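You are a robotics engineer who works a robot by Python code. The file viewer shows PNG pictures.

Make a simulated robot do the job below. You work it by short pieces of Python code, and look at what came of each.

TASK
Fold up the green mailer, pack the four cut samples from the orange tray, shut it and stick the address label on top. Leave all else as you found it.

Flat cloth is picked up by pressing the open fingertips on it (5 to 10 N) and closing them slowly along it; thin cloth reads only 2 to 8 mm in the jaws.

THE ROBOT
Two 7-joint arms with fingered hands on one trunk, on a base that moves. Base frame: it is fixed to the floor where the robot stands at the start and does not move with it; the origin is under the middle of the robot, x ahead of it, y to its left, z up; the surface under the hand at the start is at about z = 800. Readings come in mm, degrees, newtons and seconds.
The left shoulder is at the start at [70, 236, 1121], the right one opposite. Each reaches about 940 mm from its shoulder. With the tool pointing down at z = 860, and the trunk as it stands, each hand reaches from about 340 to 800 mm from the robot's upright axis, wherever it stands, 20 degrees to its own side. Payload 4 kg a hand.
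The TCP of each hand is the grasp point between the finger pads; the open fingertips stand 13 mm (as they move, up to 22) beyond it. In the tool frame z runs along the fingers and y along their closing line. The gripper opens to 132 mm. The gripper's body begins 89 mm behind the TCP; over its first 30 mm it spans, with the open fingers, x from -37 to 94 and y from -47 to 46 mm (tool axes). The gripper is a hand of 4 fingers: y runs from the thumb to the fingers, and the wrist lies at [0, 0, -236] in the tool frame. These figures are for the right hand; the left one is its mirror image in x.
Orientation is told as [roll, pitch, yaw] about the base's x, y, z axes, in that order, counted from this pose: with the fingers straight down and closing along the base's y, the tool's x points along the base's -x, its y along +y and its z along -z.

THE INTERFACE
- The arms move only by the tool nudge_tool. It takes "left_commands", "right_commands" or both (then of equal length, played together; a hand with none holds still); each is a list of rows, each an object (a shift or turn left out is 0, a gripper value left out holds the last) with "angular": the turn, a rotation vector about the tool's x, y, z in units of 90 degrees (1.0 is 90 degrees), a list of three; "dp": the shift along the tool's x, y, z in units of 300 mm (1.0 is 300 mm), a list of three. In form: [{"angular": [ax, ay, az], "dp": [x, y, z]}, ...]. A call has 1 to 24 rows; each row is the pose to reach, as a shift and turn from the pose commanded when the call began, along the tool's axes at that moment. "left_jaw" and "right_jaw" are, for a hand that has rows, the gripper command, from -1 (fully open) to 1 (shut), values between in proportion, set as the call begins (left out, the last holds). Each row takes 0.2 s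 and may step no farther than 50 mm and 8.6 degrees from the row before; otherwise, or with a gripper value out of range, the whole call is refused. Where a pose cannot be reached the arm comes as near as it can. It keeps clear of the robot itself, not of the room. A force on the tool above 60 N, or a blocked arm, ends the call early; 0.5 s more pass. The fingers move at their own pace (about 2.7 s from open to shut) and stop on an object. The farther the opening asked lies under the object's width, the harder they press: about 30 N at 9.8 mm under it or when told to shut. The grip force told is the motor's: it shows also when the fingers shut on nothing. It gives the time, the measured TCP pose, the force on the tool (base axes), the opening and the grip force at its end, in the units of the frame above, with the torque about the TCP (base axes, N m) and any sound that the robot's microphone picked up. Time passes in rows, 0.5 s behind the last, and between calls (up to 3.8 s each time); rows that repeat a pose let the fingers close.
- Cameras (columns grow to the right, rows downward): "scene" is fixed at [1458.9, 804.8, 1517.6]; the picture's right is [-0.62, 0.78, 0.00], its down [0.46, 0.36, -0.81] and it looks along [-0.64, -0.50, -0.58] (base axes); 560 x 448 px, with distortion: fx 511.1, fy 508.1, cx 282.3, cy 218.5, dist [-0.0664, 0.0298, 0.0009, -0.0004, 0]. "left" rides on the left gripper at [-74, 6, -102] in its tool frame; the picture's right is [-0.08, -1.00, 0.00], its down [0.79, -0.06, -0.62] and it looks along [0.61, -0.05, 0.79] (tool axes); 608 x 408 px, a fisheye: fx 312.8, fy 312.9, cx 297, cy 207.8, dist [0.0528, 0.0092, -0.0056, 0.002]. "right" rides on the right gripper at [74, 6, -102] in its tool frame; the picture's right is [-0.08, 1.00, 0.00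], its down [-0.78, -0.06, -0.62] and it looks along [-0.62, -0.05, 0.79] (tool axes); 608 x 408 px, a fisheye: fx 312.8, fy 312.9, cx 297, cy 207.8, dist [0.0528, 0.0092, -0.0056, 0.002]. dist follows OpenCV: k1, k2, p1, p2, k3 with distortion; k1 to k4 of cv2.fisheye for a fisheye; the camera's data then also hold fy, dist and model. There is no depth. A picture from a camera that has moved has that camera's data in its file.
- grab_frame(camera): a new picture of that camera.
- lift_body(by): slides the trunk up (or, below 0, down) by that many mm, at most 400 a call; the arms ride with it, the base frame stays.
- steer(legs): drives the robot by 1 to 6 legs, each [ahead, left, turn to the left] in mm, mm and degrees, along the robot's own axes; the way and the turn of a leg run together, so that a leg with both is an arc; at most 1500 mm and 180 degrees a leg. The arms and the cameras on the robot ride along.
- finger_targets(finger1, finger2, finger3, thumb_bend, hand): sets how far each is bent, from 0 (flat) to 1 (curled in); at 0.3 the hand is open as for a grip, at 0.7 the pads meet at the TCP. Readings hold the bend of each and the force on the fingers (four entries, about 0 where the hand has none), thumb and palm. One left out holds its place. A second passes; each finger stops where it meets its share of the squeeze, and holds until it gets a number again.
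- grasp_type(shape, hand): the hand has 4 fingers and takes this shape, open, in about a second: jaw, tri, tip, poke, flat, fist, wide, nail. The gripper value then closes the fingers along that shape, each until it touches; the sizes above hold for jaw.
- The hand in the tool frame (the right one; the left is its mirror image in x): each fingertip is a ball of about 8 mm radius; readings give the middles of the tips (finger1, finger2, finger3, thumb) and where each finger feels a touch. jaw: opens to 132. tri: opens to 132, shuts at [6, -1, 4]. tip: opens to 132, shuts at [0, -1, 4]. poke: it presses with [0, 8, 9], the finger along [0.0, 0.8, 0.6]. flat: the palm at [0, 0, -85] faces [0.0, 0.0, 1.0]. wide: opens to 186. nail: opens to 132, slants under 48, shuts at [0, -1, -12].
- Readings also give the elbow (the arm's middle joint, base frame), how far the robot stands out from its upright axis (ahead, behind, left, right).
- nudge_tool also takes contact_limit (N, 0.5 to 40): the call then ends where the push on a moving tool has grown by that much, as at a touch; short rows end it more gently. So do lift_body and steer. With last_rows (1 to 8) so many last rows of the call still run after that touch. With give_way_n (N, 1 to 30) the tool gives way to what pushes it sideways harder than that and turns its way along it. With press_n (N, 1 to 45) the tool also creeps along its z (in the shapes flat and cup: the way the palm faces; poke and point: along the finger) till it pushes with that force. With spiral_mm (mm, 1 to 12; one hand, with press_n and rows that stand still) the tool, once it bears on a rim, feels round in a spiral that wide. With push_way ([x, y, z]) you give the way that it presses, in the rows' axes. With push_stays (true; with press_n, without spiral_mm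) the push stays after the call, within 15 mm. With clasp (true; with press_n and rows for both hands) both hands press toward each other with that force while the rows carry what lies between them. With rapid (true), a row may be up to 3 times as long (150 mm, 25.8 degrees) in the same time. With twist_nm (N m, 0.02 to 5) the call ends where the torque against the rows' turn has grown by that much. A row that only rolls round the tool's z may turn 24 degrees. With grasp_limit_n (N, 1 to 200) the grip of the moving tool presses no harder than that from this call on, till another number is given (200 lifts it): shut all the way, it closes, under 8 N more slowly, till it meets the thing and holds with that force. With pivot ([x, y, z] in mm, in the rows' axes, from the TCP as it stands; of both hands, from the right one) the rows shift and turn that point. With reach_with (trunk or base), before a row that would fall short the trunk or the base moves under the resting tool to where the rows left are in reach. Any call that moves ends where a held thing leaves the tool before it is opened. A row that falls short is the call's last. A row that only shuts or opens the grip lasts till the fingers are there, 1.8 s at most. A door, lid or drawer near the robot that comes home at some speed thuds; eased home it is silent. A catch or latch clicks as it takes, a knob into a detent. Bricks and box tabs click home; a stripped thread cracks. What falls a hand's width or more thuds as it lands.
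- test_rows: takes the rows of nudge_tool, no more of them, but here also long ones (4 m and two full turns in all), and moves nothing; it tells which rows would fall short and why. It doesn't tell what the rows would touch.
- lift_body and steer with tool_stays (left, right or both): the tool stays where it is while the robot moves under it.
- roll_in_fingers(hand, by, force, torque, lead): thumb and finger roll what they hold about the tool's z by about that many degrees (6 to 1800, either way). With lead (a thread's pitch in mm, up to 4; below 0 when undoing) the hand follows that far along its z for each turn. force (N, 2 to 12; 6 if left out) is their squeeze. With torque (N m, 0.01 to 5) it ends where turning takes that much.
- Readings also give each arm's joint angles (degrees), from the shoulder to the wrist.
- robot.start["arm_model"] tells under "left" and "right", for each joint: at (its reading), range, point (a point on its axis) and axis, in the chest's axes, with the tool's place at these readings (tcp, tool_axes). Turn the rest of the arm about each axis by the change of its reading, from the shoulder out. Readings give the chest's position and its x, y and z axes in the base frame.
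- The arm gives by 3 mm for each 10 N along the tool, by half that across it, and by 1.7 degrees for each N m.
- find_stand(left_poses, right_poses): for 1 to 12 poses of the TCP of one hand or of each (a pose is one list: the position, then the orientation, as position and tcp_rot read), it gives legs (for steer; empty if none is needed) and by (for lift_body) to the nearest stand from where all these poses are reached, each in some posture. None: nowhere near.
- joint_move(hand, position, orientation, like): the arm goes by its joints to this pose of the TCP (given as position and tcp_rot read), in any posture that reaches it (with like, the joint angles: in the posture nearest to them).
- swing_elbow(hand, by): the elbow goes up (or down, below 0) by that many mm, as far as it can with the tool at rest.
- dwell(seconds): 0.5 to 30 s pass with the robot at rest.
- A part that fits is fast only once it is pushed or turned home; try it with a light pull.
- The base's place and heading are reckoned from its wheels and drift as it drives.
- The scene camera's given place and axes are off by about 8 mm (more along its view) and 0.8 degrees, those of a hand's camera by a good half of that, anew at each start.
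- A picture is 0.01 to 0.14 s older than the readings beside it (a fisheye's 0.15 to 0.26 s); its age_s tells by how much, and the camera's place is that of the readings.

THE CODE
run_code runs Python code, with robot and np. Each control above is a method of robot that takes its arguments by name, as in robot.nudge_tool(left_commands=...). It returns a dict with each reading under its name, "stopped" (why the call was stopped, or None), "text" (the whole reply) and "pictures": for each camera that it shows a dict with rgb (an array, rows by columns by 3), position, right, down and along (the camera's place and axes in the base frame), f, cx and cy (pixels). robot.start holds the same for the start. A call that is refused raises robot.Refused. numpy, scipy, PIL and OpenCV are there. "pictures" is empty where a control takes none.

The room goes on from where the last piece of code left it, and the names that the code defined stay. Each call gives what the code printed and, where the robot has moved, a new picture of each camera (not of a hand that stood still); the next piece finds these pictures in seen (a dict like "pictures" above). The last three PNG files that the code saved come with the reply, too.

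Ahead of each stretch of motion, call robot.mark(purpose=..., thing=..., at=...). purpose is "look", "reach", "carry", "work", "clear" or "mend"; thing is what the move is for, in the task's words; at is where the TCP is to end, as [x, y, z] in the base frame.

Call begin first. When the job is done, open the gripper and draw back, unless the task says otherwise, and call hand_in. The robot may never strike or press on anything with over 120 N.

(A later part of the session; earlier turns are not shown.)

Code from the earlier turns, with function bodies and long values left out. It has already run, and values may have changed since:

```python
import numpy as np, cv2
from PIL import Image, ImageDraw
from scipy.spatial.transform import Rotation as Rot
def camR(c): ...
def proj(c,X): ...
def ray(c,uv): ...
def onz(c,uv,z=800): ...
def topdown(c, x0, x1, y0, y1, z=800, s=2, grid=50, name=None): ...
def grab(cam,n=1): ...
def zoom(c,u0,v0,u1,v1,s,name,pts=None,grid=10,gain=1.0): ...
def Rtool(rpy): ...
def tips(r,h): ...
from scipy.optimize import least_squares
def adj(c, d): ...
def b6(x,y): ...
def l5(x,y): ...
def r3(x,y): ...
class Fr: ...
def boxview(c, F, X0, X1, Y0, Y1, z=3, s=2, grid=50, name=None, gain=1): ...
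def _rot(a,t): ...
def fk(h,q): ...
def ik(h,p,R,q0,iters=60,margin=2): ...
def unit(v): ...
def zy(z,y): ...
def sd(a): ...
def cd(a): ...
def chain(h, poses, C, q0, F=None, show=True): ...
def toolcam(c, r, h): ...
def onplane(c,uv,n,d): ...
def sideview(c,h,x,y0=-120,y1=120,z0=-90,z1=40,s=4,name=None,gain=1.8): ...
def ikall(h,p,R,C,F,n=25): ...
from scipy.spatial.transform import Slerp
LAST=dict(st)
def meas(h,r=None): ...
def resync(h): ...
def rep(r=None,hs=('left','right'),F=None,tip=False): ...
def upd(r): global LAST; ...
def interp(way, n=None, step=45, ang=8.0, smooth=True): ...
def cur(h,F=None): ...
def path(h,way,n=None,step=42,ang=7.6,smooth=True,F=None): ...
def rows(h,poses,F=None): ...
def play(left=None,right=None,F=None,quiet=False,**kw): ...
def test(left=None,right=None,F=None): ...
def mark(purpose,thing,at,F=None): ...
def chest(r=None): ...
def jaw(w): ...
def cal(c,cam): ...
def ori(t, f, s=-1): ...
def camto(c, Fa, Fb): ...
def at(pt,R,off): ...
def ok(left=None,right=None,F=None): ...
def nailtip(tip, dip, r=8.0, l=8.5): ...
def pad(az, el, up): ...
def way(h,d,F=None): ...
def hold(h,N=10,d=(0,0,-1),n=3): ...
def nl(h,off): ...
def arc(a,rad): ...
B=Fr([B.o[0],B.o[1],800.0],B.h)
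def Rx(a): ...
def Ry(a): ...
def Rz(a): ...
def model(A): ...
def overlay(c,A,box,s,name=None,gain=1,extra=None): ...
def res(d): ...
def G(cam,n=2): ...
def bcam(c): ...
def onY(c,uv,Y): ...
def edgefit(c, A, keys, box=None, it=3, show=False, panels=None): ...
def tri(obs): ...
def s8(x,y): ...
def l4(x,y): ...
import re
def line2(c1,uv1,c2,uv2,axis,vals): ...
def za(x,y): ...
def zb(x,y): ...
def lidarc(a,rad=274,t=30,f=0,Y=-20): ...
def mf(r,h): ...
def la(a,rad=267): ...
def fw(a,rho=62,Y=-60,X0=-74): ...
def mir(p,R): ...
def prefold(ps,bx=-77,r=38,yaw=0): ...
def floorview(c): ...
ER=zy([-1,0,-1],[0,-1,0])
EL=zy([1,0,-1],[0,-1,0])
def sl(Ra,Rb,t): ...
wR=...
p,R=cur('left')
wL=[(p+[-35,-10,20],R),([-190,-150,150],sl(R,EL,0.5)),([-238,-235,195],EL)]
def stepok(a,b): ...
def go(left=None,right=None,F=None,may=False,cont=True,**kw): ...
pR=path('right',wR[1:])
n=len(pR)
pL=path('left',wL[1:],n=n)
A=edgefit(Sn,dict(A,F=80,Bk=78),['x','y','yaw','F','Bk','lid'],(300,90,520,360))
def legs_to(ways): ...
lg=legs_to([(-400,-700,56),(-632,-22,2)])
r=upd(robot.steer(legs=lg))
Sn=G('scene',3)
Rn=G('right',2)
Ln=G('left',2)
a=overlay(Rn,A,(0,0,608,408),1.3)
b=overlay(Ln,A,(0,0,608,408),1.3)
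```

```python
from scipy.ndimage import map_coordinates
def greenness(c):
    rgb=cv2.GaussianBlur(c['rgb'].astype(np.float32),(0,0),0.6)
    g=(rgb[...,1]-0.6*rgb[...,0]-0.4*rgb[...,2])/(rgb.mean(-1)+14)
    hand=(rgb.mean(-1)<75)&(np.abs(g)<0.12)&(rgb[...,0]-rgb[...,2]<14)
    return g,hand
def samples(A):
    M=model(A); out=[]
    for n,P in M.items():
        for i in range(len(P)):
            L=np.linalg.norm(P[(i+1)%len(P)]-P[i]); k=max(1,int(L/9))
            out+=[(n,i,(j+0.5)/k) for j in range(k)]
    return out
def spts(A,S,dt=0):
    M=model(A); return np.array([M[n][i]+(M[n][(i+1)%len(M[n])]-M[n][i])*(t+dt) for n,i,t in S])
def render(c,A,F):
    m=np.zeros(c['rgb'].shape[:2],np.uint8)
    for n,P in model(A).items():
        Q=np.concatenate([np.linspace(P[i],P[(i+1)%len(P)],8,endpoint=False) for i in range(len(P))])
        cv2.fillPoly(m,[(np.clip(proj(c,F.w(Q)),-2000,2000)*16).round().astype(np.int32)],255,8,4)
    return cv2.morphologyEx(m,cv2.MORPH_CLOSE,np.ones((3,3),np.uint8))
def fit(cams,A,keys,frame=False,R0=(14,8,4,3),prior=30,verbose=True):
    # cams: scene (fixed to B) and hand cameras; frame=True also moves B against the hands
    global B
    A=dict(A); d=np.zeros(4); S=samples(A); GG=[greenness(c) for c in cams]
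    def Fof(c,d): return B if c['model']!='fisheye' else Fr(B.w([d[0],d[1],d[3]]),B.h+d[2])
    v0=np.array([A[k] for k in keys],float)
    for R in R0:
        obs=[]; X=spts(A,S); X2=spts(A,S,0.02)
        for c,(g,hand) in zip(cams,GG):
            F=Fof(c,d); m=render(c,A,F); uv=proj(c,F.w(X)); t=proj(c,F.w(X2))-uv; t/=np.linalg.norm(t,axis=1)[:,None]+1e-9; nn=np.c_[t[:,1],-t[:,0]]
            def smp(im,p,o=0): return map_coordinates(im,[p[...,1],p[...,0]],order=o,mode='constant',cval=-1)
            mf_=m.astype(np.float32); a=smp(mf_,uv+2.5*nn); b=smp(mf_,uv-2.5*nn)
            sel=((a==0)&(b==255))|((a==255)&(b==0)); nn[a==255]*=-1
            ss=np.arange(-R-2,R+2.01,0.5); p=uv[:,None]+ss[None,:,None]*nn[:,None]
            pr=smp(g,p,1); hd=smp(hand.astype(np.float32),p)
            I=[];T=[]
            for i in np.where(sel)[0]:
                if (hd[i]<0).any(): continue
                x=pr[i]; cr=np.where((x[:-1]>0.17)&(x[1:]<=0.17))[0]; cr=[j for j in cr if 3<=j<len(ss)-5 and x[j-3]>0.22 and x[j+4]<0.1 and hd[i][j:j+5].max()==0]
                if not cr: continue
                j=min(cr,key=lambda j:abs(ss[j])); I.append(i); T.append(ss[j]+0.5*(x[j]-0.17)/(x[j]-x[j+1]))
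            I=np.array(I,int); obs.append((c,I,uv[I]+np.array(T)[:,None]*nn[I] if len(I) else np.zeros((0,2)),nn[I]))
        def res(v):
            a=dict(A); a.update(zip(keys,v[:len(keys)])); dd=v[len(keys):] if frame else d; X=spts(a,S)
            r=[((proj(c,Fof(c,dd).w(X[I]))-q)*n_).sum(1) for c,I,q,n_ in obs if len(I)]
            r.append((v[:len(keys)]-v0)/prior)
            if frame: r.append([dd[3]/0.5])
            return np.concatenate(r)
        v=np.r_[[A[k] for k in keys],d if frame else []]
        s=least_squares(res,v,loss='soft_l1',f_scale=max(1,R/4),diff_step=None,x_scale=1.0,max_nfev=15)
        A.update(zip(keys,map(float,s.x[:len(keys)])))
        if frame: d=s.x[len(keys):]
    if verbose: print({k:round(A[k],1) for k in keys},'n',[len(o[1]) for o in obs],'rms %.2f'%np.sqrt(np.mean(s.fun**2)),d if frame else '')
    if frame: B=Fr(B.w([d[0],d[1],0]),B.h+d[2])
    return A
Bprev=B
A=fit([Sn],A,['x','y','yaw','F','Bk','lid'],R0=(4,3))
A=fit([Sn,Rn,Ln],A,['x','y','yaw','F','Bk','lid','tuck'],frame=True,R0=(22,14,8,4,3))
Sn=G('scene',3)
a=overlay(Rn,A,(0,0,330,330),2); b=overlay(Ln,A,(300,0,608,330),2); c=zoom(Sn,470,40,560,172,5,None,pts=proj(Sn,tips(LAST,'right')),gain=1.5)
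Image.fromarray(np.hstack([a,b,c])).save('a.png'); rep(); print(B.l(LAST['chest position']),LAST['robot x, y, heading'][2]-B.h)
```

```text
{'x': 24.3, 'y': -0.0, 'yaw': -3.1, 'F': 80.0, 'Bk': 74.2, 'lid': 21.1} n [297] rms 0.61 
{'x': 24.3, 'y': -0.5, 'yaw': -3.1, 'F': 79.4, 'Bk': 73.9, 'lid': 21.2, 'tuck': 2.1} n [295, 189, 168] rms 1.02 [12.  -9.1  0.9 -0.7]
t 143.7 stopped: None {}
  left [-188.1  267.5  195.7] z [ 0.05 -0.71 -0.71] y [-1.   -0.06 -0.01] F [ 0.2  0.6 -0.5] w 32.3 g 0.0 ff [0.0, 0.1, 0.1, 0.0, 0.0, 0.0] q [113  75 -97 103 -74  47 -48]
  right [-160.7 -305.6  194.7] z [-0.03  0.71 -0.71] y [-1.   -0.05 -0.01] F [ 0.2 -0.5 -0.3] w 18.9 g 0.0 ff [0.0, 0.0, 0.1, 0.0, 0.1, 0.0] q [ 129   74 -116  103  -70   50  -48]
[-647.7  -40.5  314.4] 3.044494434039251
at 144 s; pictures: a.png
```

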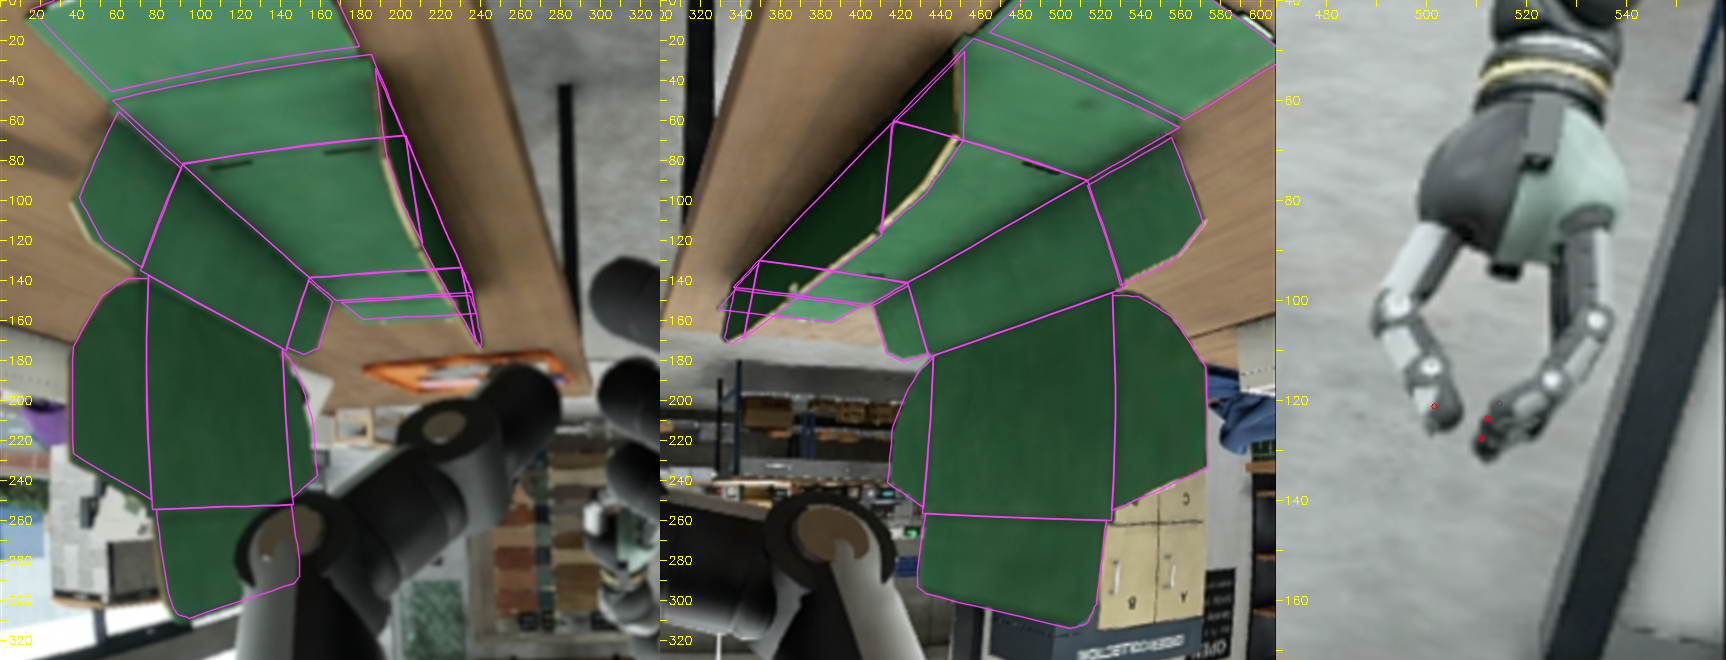

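```python
def boxframe(A): return Fr(B.w([A['x'],A['y'],0]),B.h+A['yaw'])
Fb=boxframe(A)
def earpose(out,half,tz,Z=45,el=50,x0=2):
    # right hand: thumb and top finger on one line along X, 'out' outside the ear creases
    R=zy([0,cd(el),-sd(el)],[-1,0,0]); rho=np.degrees(np.arctan2(23,2*half)); R=R@Rz(-rho)
    return at([x0,-115.5-out,Z],R,[-11.5,-1,tz])
p_,R_=earpose(45,102,-13); print(p_+np.array([[-23,101,-13],[0,-103,-13],[23,101,-13]])@R_.T)
p_,R_=earpose(0,39,5); print(p_+np.array([[-23,38,5],[0,-40,5],[23,38,5]])@R_.T, p_+R_@[94,0,-85])
mark('reach','green mailer, ears',earpose(100,102,-13)[0],Fb)
r=upd(robot.grasp_type(shape='wide',hand='right')); r=upd(robot.grasp_type(shape='wide',hand='left')); print(r['right_fingertips'],r['left_fingertips'])
wR=[earpose(165,102,-13,110,x0=-30),earpose(105,102,-13,48)]
pR=path('right',wR,F=Fb,n=8); pL=path('left',[mir(*w) for w in wR],F=Fb,n=8)
r=go(pL,pR,Fb); rep(tip=True,F=Fb)
Sn=G('scene',2); Rn=G('right',2); Ln=G('left',2)
a=overlay(Rn,A,(0,0,608,408),1.3); b=overlay(Ln,A,(0,0,608,408),1.3)
Image.fromarray(np.hstack([a,b])).save('a.png')
```

```text
[[-100.6 -160.5   45. ]
 [ 104.6 -160.5   45. ]
 [ -95.5 -195.5   15.6]]
[[ -38.7 -115.5   45. ]
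 [  42.7 -115.5   45. ]
 [ -25.6 -149.3   16.6]] [  30.9 -251.1   48.7]
[[22.6, 99.6, -11.9], [-0.6, 100.8, -11.7], [-23.1, 99.9, -11.1], [0.2, -102.0, -15.1]] [[-23.1, 99.2, -9.2], [-0.3, 94.9, -8.4], [22.7, 101.2, -10.6], [0.0, -94.4, -9.9]]
Traceback (most recent call last):
  File "code65", line 14, in <module>
    r=go(pL,pR,Fb); rep(tip=True,F=Fb)
  File "code62", line 5, in go
    r=play(left,right,F,**kw)
  File "code9", line 47, in play
    r=upd(robot.nudge_tool(**a,**kw))
          ~~~~~~~~~~~~~~~~^^^^^^^^^^
Refused: row 1 steps farther than a row can; nothing moved
at 146 s; pictures: scene, right, left
```

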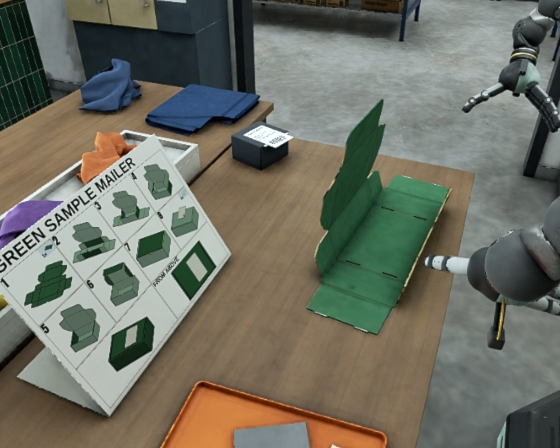

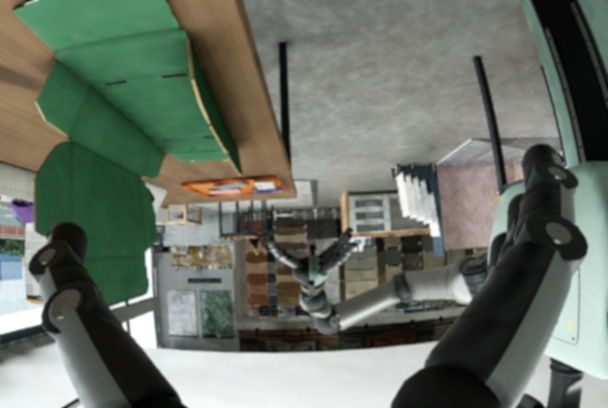

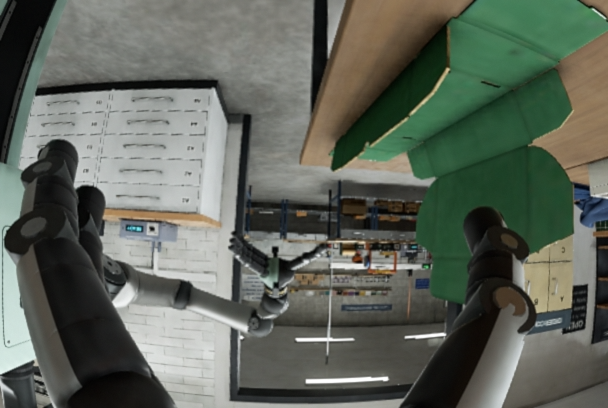

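```python
from scipy.interpolate import PchipInterpolator
def interp(way,n=None,step=45,ang=8.0,smooth=True):
    P=np.array([w[0] for w in way],float); Rs=Rot.from_matrix([w[1] for w in way])
    def seg(P,Rs): return np.maximum(np.linalg.norm(np.diff(P,axis=0),axis=1)/step,np.degrees((Rs[:-1].inv()*Rs[1:]).magnitude())/ang)+1e-6
    s=np.r_[0,np.cumsum(seg(P,Rs))]
    f=PchipInterpolator(s,P) if smooth and len(way)>2 else (lambda t:np.stack([np.interp(t,s,P[:,i]) for i in range(3)],1))
    S_=Slerp(s,Rs); t=np.linspace(0,s[-1],300); t[-1]=s[-1]; u=np.r_[0,np.cumsum(seg(f(t),S_(np.clip(t,0,s[-1]))))]
    n=max(n or 1,int(np.ceil(u[-1]-0.05)))
    tt=np.clip(np.interp(np.linspace(0,u[-1],n+1)[1:],u,t),0,s[-1])
    return list(zip(f(tt),S_(tt).as_matrix()))
def both(wL,wR,F=None,n=None,**k):
    n=max(len(path('left',wL,n,F=F,**k)),len(path('right',wR,n,F=F,**k)))
    return path('left',wL,n,F=F,**k),path('right',wR,n,F=F,**k)
print(cur('left',Fb),cur('right',Fb),mir(*wR[0]))
pL,pR=both([mir(*w) for w in wR],wR,Fb,8); print(len(pL))
r=go(pL,pR,Fb); rep(tip=True,F=Fb)
Sn=G('scene',2); Rn=G('right',2); Ln=G('left',2)
a=overlay(Rn,A,(0,0,608,408),1.3); b=overlay(Ln,A,(0,0,608,408),1.3)
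Image.fromarray(np.hstack([a,b])).save('a.png')
```

```text
(array([-226.6,  256. ,  195.7]), array([[ 0.1, -1. ,  0.1],
       [-0.7, -0.1, -0.7],
       [ 0.7, -0. , -0.7]])) (array([-168.2, -314.7,  194.7]), array([[ 0.1, -1. , -0.1],
       [-0.7, -0.1,  0.7],
       [-0.7, -0. , -0.7]])) (array([-29.7, 281. ,  92.6]), array([[-0.1, -1. ,  0. ],
       [-0.8,  0.1, -0.6],
       [ 0.6, -0.1, -0.8]]))
8
t 148.5 stopped: None {}
  left [  0.6 221.4  29.5] z [-0.   -0.64 -0.77] y [-0.99  0.09 -0.07] F [-0.8 -0.4 -0.5] w 185.6 g 0.1 ff [0.0, 0.0, 0.0, 0.0, 0.0, 0.1] q [  96   22 -129   34  -53   72  -71]
  right [   4.1 -218.7   30.2] z [-0.    0.65 -0.76] y [-0.99 -0.09 -0.07] F [ 0.8  0.5 -0.5] w 184.2 g 0.2 ff [0.0, 0.1, 0.0, 0.0, 0.1, 0.0] q [ 100   45 -115   73  -45   43  -48]
t 148.5 stopped: None {}
  left [  0.6 221.4  29.5] z [-0.   -0.64 -0.77] y [-0.99  0.09 -0.07] F [-0.8 -0.4 -0.5] w 185.6 g 0.1 ff [0.0, 0.0, 0.0, 0.0, 0.0, 0.1] q [  96   22 -129   34  -53   72  -71]
     tips [[-97.9, 255.7, 17.4], [-100.7, 238.9, 32.3], [-104.0, 221.2, 46.0], [102.0, 222.8, 49.1]]
  right [   4.1 -218.7   30.2] z [-0.    0.65 -0.76] y [-0.99 -0.09 -0.07] F [ 0.8  0.5 -0.5] w 184.2 g 0.2 ff [0.0, 0.1, 0.0, 0.0, 0.1, 0.0] q [ 100   45 -115   73  -45   43  -48]
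     tips [[-92.2, -252.5, 17.5], [-96.1, -234.9, 32.1], [-97.8, -217.4, 46.1], [105.4, -219.4, 49.1]]
at 148 s; pictures: scene, right, left, a.png
```

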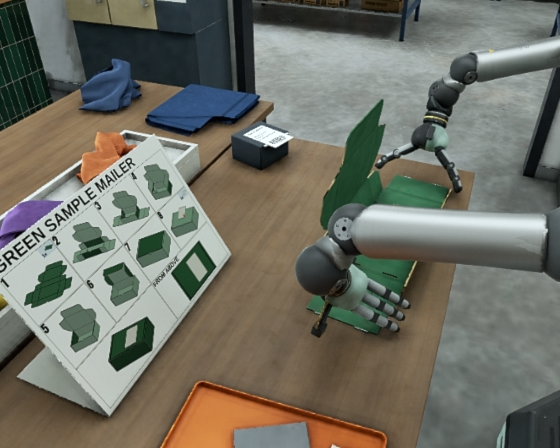

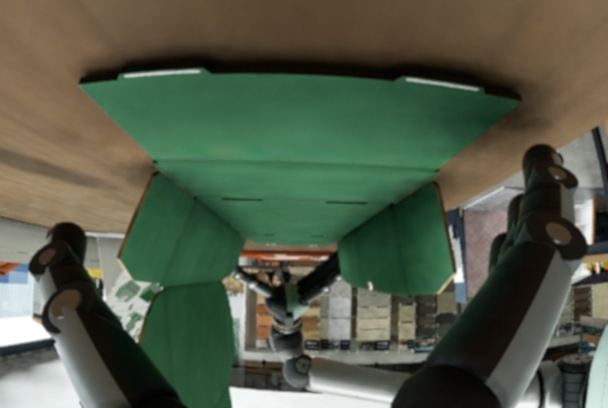

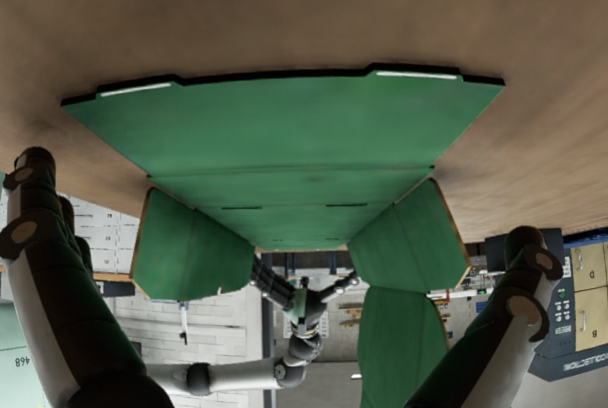

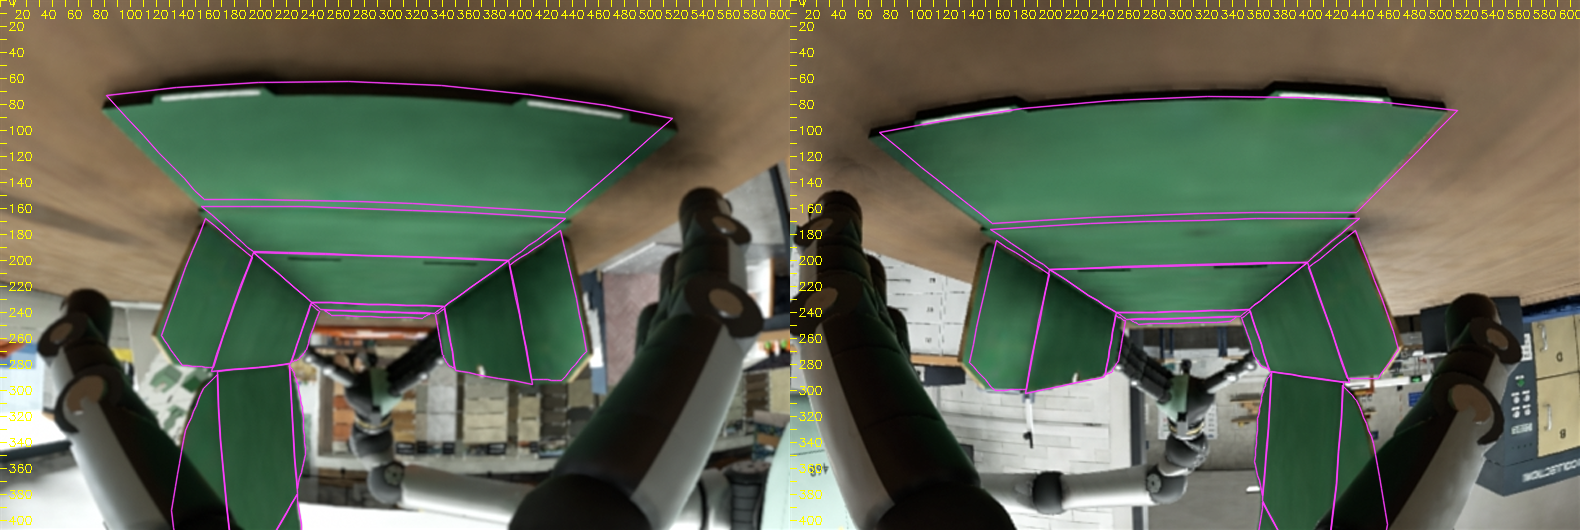

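```python
def sym(ws): return [mir(*w) for w in ws],ws
pL,pR=sym([earpose(o,102,-13) for o in (88,66,50,45)])
mark('reach','green mailer, ears',pR[-1][0],Fb)
r=go(pL,pR,Fb,quiet=True)
ws=[earpose(45-17*(i/13)**2,max(39,102-63*i/11),min(5,-13+18*i/5)) for i in range(1,14)]
pL,pR=sym(ws)
mark('work','fold the ears in',pR[-1][0],Fb)
v=1-2*60/186
r=go(pL,pR,Fb,left_jaw=v,right_jaw=v); rep(tip=True,F=Fb)
Sn=G('scene',2); Rn=G('right',2); Ln=G('left',2)
A1=dict(A,eFL=66,eFR=66,eBL=66,eBR=66,F=88,Bk=84)
a=overlay(Rn,A1,(0,0,608,408),1.3,gain=1.5); b=overlay(Ln,A1,(0,0,608,408),1.3,gain=1.5)
Image.fromarray(np.hstack([a,b])).save('a.png')
```

```text
t 152.9 stopped: stopped in row 13 (right hand): the held thing left the tool; the commanded pose is now the measured one {}
  left [  5.  159.5  41.1] z [ 0.   -0.65 -0.76] y [-0.96  0.21 -0.18] F [-0.5 -0.2  0.2] w 123.8 g 10.2 ff [0.0, 0.0, 0.0, 0.1, 0.4, 0.0] q [  97   23 -118   44  -56   60  -77]
  right [   5.4 -158.6   41.5] z [-0.    0.64 -0.77] y [-0.96 -0.22 -0.18] F [ 0.2 -1.6  0.3] w 31.4 g 29.8 ff [0.0, 0.0, 0.4, 0.0, 0.0, 0.1] q [ 101   40 -115   75  -41   39  -50]
t 153.8 stopped: None {}
  left [  3.7 154.3  41.6] z [ 0.   -0.65 -0.76] y [-0.96  0.21 -0.18] F [-0.4 -0.4  0.4] w 90.7 g 17.0 ff [0.0, 0.1, 0.1, 0.0, 0.2, 0.0] q [  97   23 -117   44  -56   59  -76]
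  right [   2.7 -155.    42.1] z [-0.    0.64 -0.77] y [-0.96 -0.21 -0.18] F [-0.1 -1.   0.2] w 57.9 g 0.0 ff [0.0, 0.0, 0.0, 0.0, 0.0, 0.0] q [ 101   40 -115   76  -41   39  -49]
t 153.8 stopped: None {}
  left [  3.7 154.3  41.6] z [ 0.   -0.65 -0.76] y [-0.96  0.21 -0.18] F [-0.4 -0.4  0.4] w 90.7 g 17.0 ff [0.0, 0.1, 0.1, 0.0, 0.2, 0.0] q [  97   23 -117   44  -56   59  -76]
     tips [[-14.4, 173.5, 19.4], [-57.8, 163.7, 23.6], [-76.3, 152.1, 39.5], [45.0, 142.4, 45.8]]
  right [   2.7 -155.    42.1] z [-0.    0.64 -0.77] y [-0.96 -0.21 -0.18] F [-0.1 -1.   0.2] w 57.9 g 0.0 ff [0.0, 0.0, 0.0, 0.0, 0.0, 0.0] q [ 101   40 -115   76  -41   39  -49]
     tips [[-26.9, -176.2, 17.3], [-34.1, -159.9, 31.3], [-38.7, -143.2, 46.1], [39.0, -144.6, 45.7]]
at 155 s; pictures: scene, right, left, a.png
```

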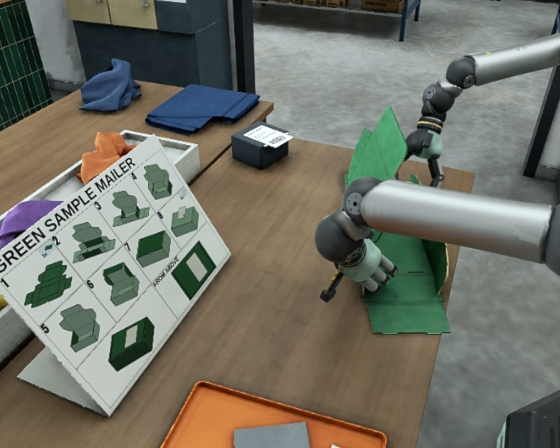

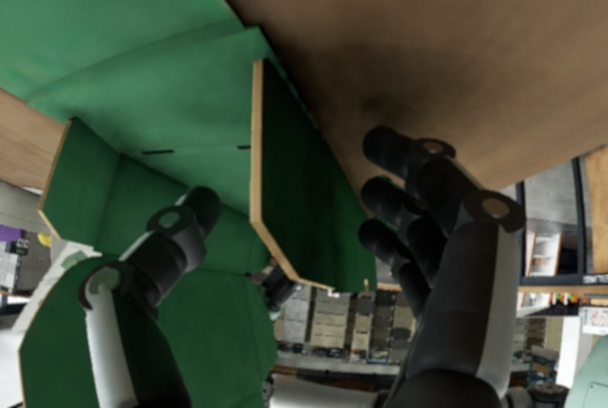

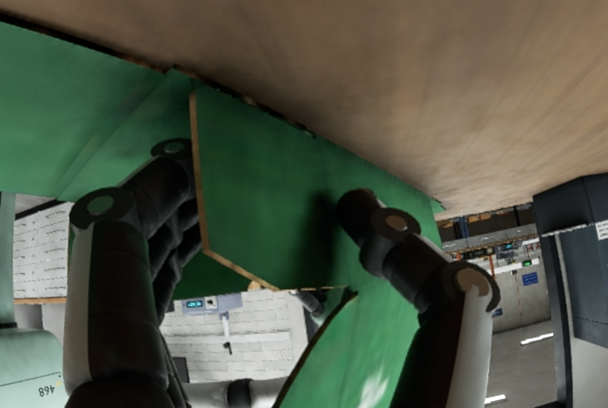

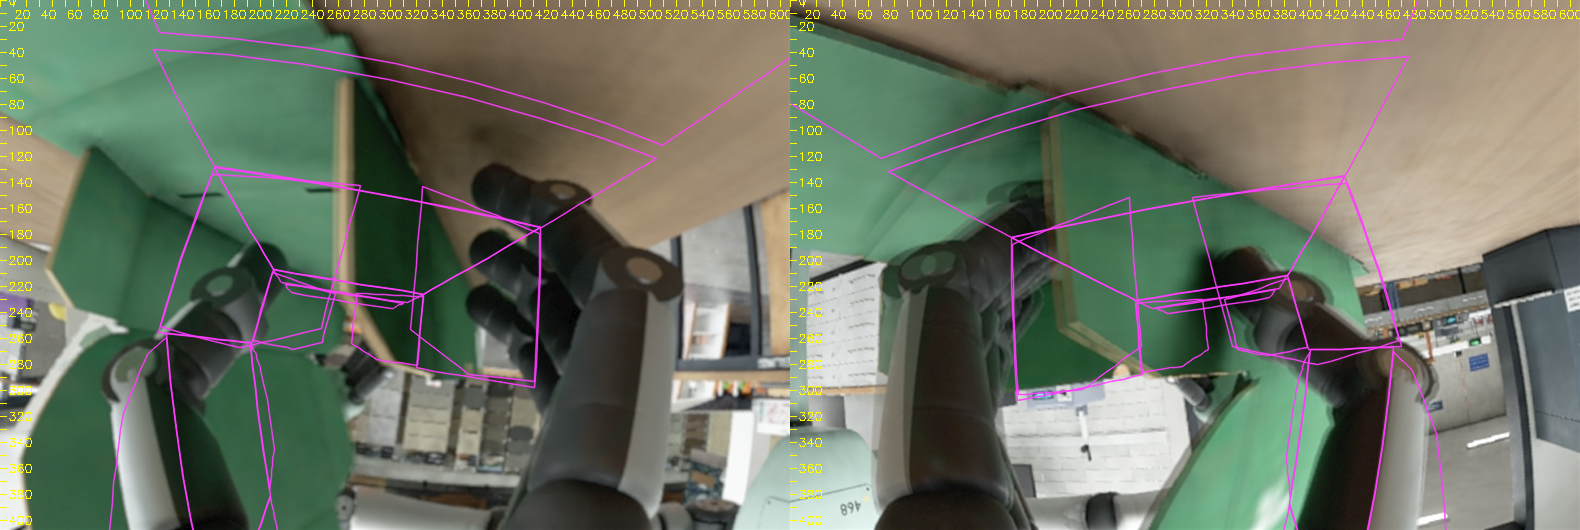

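```python
Sn=G('scene',2); Rn=G('right',1); Ln=G('left',1)
print(B.l(onz(Sn,[(371,332),(451,332),(441,302)],802)))
p1,p2=B.l(onz(Sn,[(371.5,331.5),(451,332)],802)); yaw=np.degrees(np.arctan2((p1-p2)[1],(p1-p2)[0])); c_=(p1+p2)/2-Rz(yaw)@[0,273.5,0]; print(yaw,c_)
A1=dict(A,x=c_[0],y=c_[1],yaw=yaw)
A1=fit([Sn,Rn,Ln],A1,['x','y','yaw','F','Bk','lid','eFL','eFR','eBL','eBR'],R0=(20,12,8,4,3))
a=overlay(Rn,A1,(0,0,608,408),1.2,gain=1.5); b=overlay(Ln,A1,(0,0,608,408),1.2,gain=1.5)
Image.fromarray(np.hstack([a,b])).save('a.png')
overlay(Sn,A1,(300,90,490,350),3,'b.png');
```

```text
[[ -20.8  276.7    2. ]
 [-152.2  218.2    2. ]
 [-121.5  149.5    2. ]]
23.524802415344123 [22.5 -4.   2. ]
{'x': 25.0, 'y': 0.1, 'yaw': 25.1, 'F': 79.9, 'Bk': 83.1, 'lid': 18.5, 'eFL': 12.6, 'eFR': 2.0, 'eBL': -3.2, 'eBR': -2.3} n [119, 69, 43] rms 1.26
at 155 s; pictures: a.png, b.png
```

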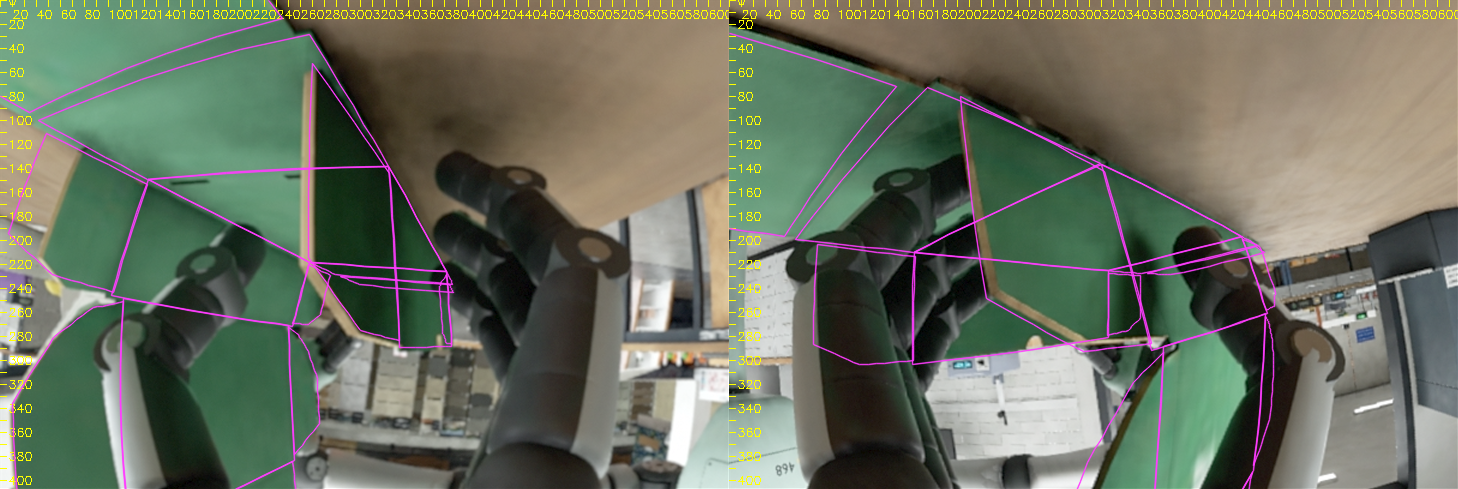

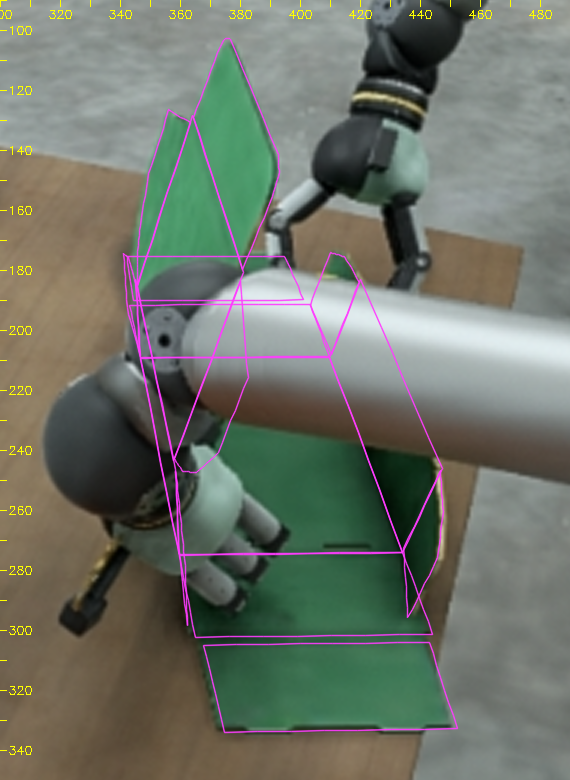

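```python
r=upd(robot.dwell(seconds=1.0))
Sn=G('scene',2); Rn=G('right',1); Ln=G('left',1)
A1=fit([Sn,Rn,Ln],dict(A1,eFL=0,eFR=0,eBL=0,eBR=0),['x','y','yaw','F','Bk','lid'],R0=(8,4,3))
Fb=boxframe(A1); rep(tip=True,F=Fb)
a=overlay(Rn,A1,(0,0,608,408),1.0,gain=1.5); b=overlay(Ln,A1,(0,0,608,408),1.0,gain=1.5)
Image.fromarray(np.hstack([a,b])).save('a.png')
```

```text
{'x': 27.2, 'y': 1.1, 'yaw': 24.9, 'F': 80.4, 'Bk': 83.3, 'lid': 18.5} n [120, 74, 71] rms 1.54 
t 156.0 stopped: None {}
  left [ 72.6 134.4  41.5] z [-0.3  -0.57 -0.76] y [-0.75  0.64 -0.18] F [-0.8  0.5  0.3] w 60.5 g 0.0 ff [0.0, 0.0, 0.0, 0.1, 0.0, 0.0] q [  97   23 -117   44  -56   59  -76]
     tips [[56.3, 166.9, 16.9], [43.1, 155.8, 30.6], [29.1, 144.0, 44.8], [101.2, 106.4, 45.9]]
  right [ -73.6 -138.    41.9] z [ 0.3   0.57 -0.77] y [-0.95  0.26 -0.18] F [ 0.6 -0.4  0.1] w 59.1 g 0.1 ff [0.0, 0.1, 0.0, 0.0, 0.1, 0.1] q [ 101   40 -115   76  -41   39  -49]
     tips [[-110.5, -143.2, 17.0], [-108.4, -125.1, 31.1], [-105.6, -107.1, 45.5], [-35.5, -146.3, 46.1]]
at 156 s; pictures: scene, a.png
```

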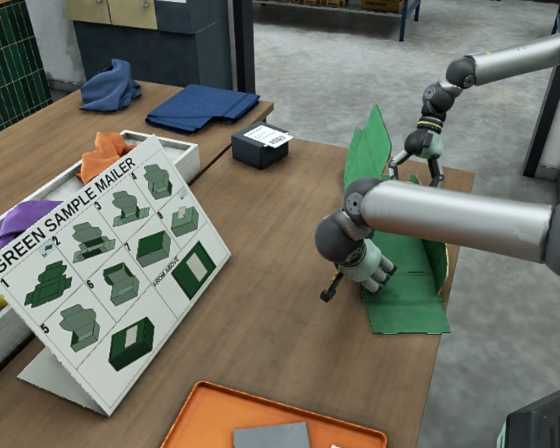

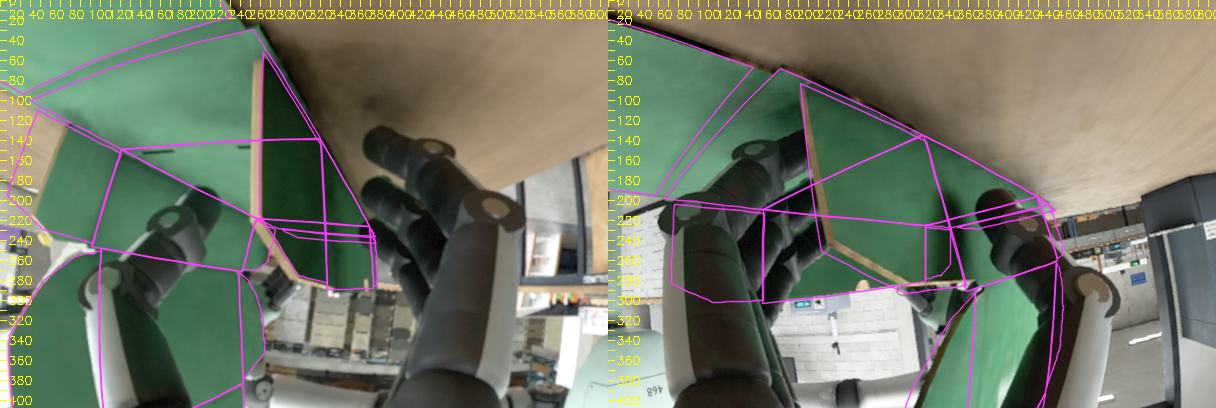

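```python
resync('left'); resync('right')
thL=np.array(LAST['left_fingertips'][3]); thR=np.array(LAST['right_fingertips'][3])
RLb=cur('left')[1]; RRb=cur('right')[1]
def boxat(t):
    return np.array([A1['x']+(-93.5-A1['x'])*t,A1['y']+(-10-A1['y'])*t,0]),Rz(A1['yaw']+(2-A1['yaw'])*t)
def tp(t,loc): o,R=boxat(t); return o+R@np.array(loc,float)
wL=[at(tp(0,[103,128,46]),RLb,thL),at(tp(0,[99,148,46]),RLb,thL)]; wR=[at(tp(0,[-54,-146,46]),RRb,thR),at(tp(0,[-71,-146,46]),RRb,thR)]
for t in (0.03,0.09,0.17,0.27,0.38,0.49,0.6,0.71,0.81,0.89,0.95,0.985,1):
    wL.append(at(tp(t,[97,150,46]),RLb,thL)); wR.append(at(tp(t,[-74,-146,46]),RRb,thR))
mark('mend','green mailer, turn it square at the table edge',wR[-1][0])
r=go(wL,wR)
Sn=G('scene',2); Rn=G('right',1); Ln=G('left',1)
A=fit([Sn,Rn,Ln],dict(A1,x=-93.5,y=-10,yaw=2,Bk=78,F=78),['x','y','yaw','F','Bk','lid'],R0=(16,10,6,4,3))
Fb=boxframe(A); rep(tip=True,F=Fb)
a=overlay(Rn,A,(0,0,608,408),1.0,gain=1.5); b=overlay(Ln,A,(0,0,608,408),1.0,gain=1.5); c=overlay(Sn,A,(340,90,560,362),1.5)
Image.fromarray(np.hstack([a,b,c])).save('a.png')
```

```text
t 160.1 stopped: None {}
  left [-39.4 156.3  42.2] z [-0.03 -0.64 -0.77] y [-0.95  0.27 -0.18] F [-0.1  0.2 -0.3] w 60.5 g 0.1 ff [0.0, 0.0, 0.0, 0.0, 0.0, 0.0] q [  96   41 -105   74  -58   42  -70]
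  right [-199.7 -167.6   41.7] z [ 0.03  0.64 -0.77] y [-0.97 -0.17 -0.18] F [ 0.  -0.6 -0.9] w 59.6 g 0.1 ff [0.0, 0.0, 0.1, 0.0, 0.2, 0.1] q [ 104   69 -113  126  -43   17  -40]
{'x': -87.3, 'y': -19.0, 'yaw': 3.9, 'F': 66.1, 'Bk': 85.7, 'lid': 6.9} n [151, 68, 112] rms 1.22 
t 160.1 stopped: None {}
  left [ 59.6 171.8  42.2] z [-0.08 -0.64 -0.77] y [-0.93  0.33 -0.18] F [-0.1  0.3 -0.3] w 60.5 g 0.1 ff [0.0, 0.0, 0.0, 0.0, 0.0, 0.0] q [  96   41 -105   74  -58   42  -70]
     tips [[32.7, 196.4, 17.7], [24.4, 181.2, 31.4], [15.6, 165.2, 45.5], [96.4, 155.7, 46.5]]
  right [-122.1 -140.6   41.7] z [ 0.08  0.64 -0.77] y [-0.98 -0.1  -0.18] F [ 0.  -0.6 -0.9] w 59.6 g 0.1 ff [0.0, 0.0, 0.1, 0.0, 0.2, 0.1] q [ 104   69 -113  126  -43   17  -40]
     tips [[-154.5, -159.0, 16.7], [-159.2, -141.3, 30.8], [-163.1, -123.5, 45.2], [-82.5, -133.7, 46.3]]
at 160 s; pictures: scene, right, left, a.png
```

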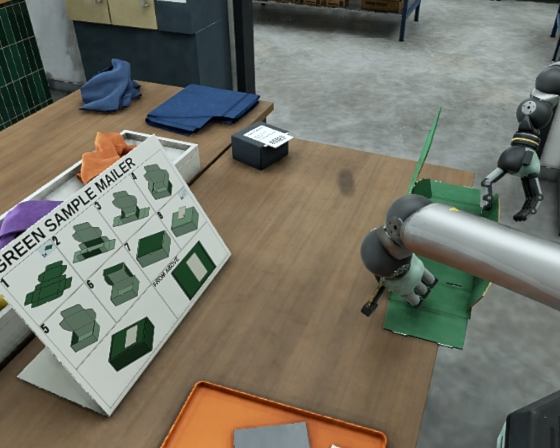

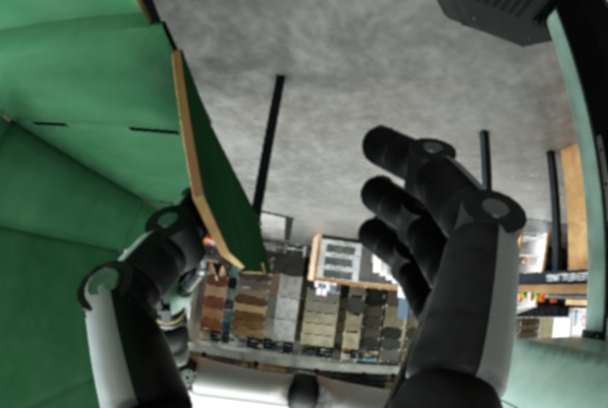

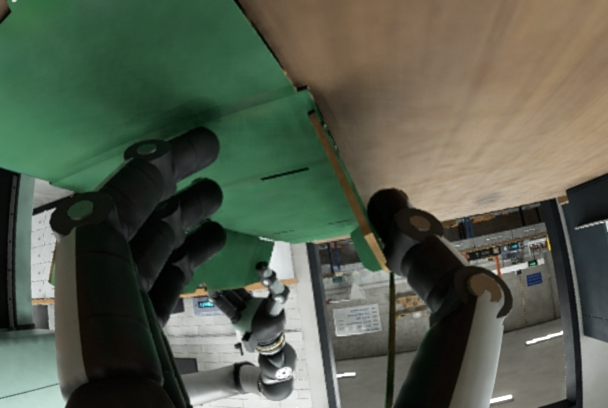

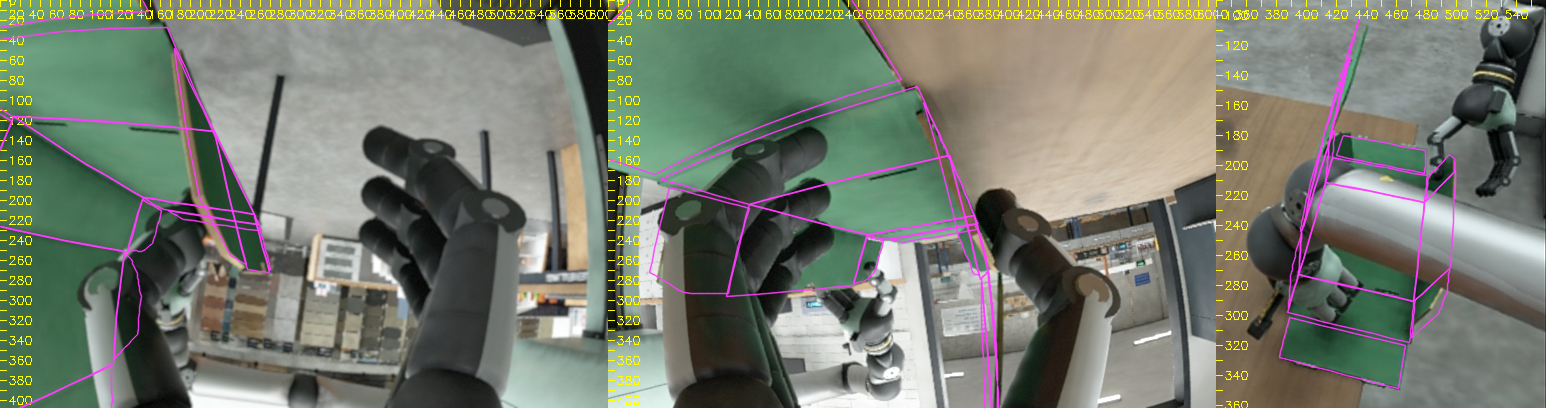

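```python
resync('left'); resync('right')
HL=zy([0.07,0,-1],[0,-1,0]); HR=zy([0.07,0,-1],[0,1,0])
p,R=cur('left',Fb)
wL=[(p+[6,32,12],R),(p+[-15,58,62],sl(R,HL,0.08)),([10,150,140],sl(R,HL,0.45)),([12,60,112],sl(R,HL,0.93)),([18,42,70],HL),([18,42,24],HL)]
def earR(X,out,Z=42,el=50):
    # right hand, 60 mm open; X, out: the top finger
    R=zy([0,cd(el),-sd(el)],[-1,0,0])@Rz(-16); return at([X,-115.5-out,Z],R,[-23,38,5])
wR=[earR(-135,30),earR(-110,48)]
pL,pR=both(wL,wR,Fb); print(len(pL))
mark('reach','green mailer, base panel',pL[-1][0],Fb)
r=go(pL,pR,Fb); rep(tip=True,F=Fb)
Sn=G('scene',2); Rn=G('right',1); Ln=G('left',1)
A=fit([Sn,Rn,Ln],dict(A,Bk=76,F=76,lid=20),['x','y','yaw','F','Bk','lid'],R0=(12,6,4,3))
a=overlay(Rn,A,(0,0,608,408),1.0,gain=1.5); b=overlay(Ln,A,(0,0,608,408),1.0,gain=1.5); c=overlay(Sn,A,(340,90,560,362),1.5)
Image.fromarray(np.hstack([a,b,c])).save('a.png')
```

```text
18
t 164.2 stopped: None {}
  left [15.5 42.2 25.5] z [ 0.07  0.   -1.  ] y [-0.   -1.   -0.01] F [-0.4 -0.3  0.8] w 60.5 g 0.1 ff [0.1, 0.0, 0.1, 0.0, 0.0, 0.0] q [ 109    9 -115   85  -69   16   76]
  right [ -66.9 -176.5   36.6] z [ 0.    0.64 -0.77] y [-0.96 -0.21 -0.18] F [-0.1  0.1 -1. ] w 59.5 g 0.1 ff [0.0, 0.0, 0.0, 0.0, 0.1, 0.1] q [ 105   63 -116  109  -45   29  -53]
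t 164.2 stopped: None {}
  left [15.5 42.2 25.5] z [ 0.07  0.   -1.  ] y [-0.   -1.   -0.01] F [-0.4 -0.3  0.8] w 60.5 g 0.1 ff [0.1, 0.0, 0.1, 0.0, 0.0, 0.0] q [ 109    9 -115   85  -69   16   76]
     tips [[-6.5, 4.9, 18.7], [15.6, 4.6, 20.3], [38.6, 4.2, 21.8], [16.2, 82.4, 21.6]]
  right [ -66.9 -176.5   36.6] z [ 0.    0.64 -0.77] y [-0.96 -0.21 -0.18] F [-0.1  0.1 -1. ] w 59.5 g 0.1 ff [0.0, 0.0, 0.0, 0.0, 0.1, 0.1] q [ 105   63 -116  109  -45   29  -53]
     tips [[-97.0, -198.4, 11.7], [-103.7, -181.4, 25.8], [-109.6, -164.2, 40.2], [-28.3, -165.1, 41.1]]
{'x': -88.5, 'y': -17.2, 'yaw': 4.3, 'F': 69.6, 'Bk': 75.5, 'lid': 20.7} n [223, 35, 21] rms 0.93
at 164 s; pictures: scene, right, left, a.png
```

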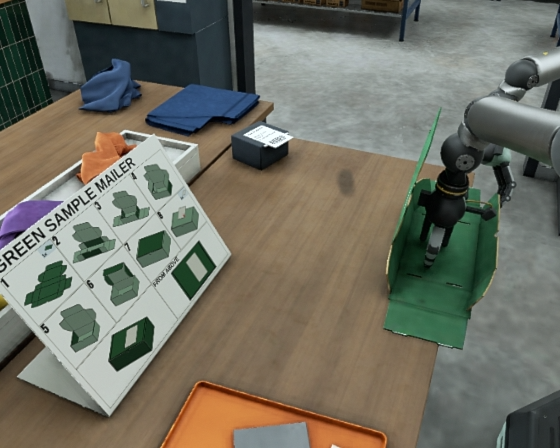

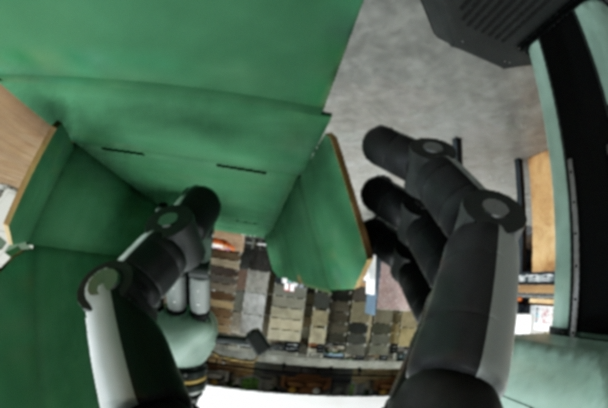

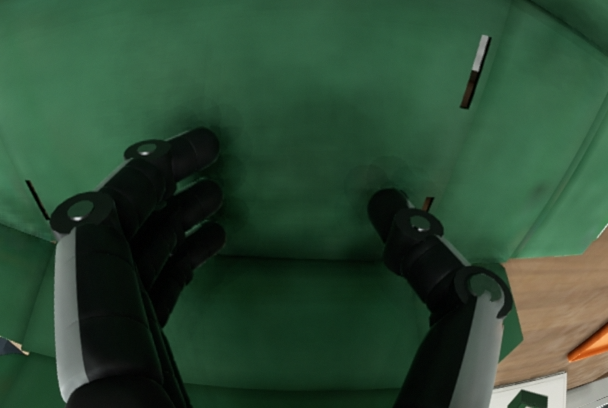

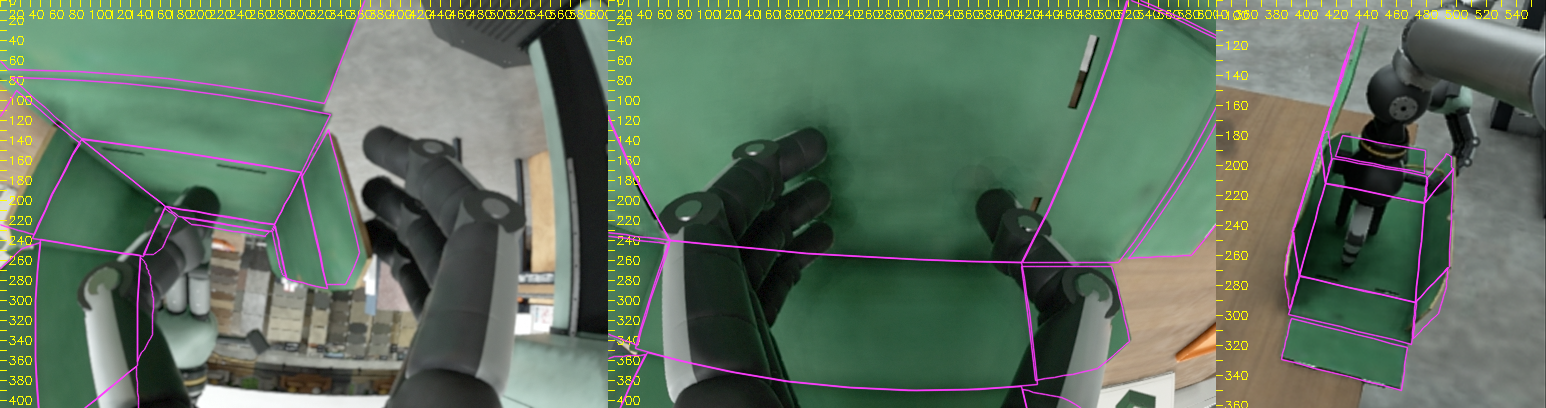

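```python
Fb=boxframe(A)
mark('work','hold the green mailer down',[18,42,15],Fb)
pL=path('left',[([18,42,16],HL)],n=2,F=Fb); r=go(left=pL,F=Fb,quiet=True)
r=hold('left',16,n=4); rep(tip=True,F=Fb,hs=['left'])
pR=[earR(X,o,45) for X,o in ((-99,48),(-84,48),(-68,47),(-51,41),(-38,27),(-32,10),(-34,-6),(-42,-19),(-47,-28),(-47,-28),(-47,-28))]
mark('work','fold the right front ear in',pR[-1][0],Fb)
r=go(right=pR,F=Fb); rep(tip=True,F=Fb); print(mf(r,'right'),r.get('right_touch'))
Sn=G('scene',2); Rn=G('right',1); Ln=G('left',1)
A=fit([Sn,Rn,Ln],dict(A,eFR=130,F=75),['x','y','yaw','F','Bk','lid','eFR'],R0=(12,6,4,3))
a=overlay(Rn,A,(0,0,608,408),1.0,gain=1.7); b=overlay(Ln,A,(0,0,608,408),1.0,gain=1.7); c=overlay(Sn,A,(340,90,560,362),1.5)
Image.fromarray(np.hstack([a,b,c])).save('a.png')
```

```text
t 166.1 stopped: None {}
  left [-71.8  24.   18. ] z [ 0.06 -0.01 -1.  ] y [ 0.08 -1.    0.02] F [-2.2  1.  18.2] w 60.3 g 0.1 ff [13.9, 0.0, 0.0, 0.0, 4.0, 0.0] q [ 108   10 -115   84  -68   16   76]
t 166.1 stopped: None {}
  left [19.7 39.9 18. ] z [ 0.06 -0.02 -1.  ] y [ 0.   -1.    0.02] F [-2.1  1.2 18.2] w 60.3 g 0.1 ff [13.9, 0.0, 0.0, 0.0, 4.0, 0.0] q [ 108   10 -115   84  -68   16   76]
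     tips [[-3.1, 3.0, 12.0], [19.9, 2.1, 13.6], [42.9, 1.9, 14.9], [20.1, 79.9, 13.3]]
t 169.4 stopped: None {}
  right [  -4.1 -101.8   40.6] z [-0.    0.64 -0.77] y [-0.96 -0.21 -0.18] F [-0.4 -0.1  0.5] w 60.2 g 0.1 ff [0.1, 0.0, 0.7, 0.0, 0.0, 0.1] q [ 100   48 -110   97  -43   30  -48]
t 169.4 stopped: None {}
  left [19.7 40.6 18. ] z [ 0.06 -0.02 -1.  ] y [-0.   -1.    0.02] F [-1.   2.9 15.3] w 60.1 g 0.0 ff [15.8, 0.0, 0.0, 0.0, 0.0, 0.0] q [ 108   10 -115   84  -68   16   75]
     tips [[-3.3, 2.6, 12.6], [19.8, 2.8, 13.8], [42.8, 2.5, 15.1], [20.3, 80.1, 14.9]]
  right [  -4.1 -101.8   40.6] z [-0.    0.64 -0.77] y [-0.96 -0.21 -0.18] F [-0.4 -0.1  0.5] w 60.2 g 0.1 ff [0.1, 0.0, 0.7, 0.0, 0.0, 0.1] q [ 100   48 -110   97  -43   30  -48]
     tips [[-34.2, -123.7, 15.7], [-40.9, -106.7, 29.9], [-48.1, -89.9, 44.1], [34.5, -90.4, 45.0]]
[ 0.7 -0.4  0.3] [None, None, [-27.8, 45.6, 9.0], None]
{'x': -89.7, 'y': -16.6, 'yaw': 4.1, 'F': 75.7, 'Bk': 74.6, 'lid': 21.8, 'eFR': 127.9} n [195, 25, 19] rms 0.92
at 169 s; pictures: scene, right, left, a.png
```

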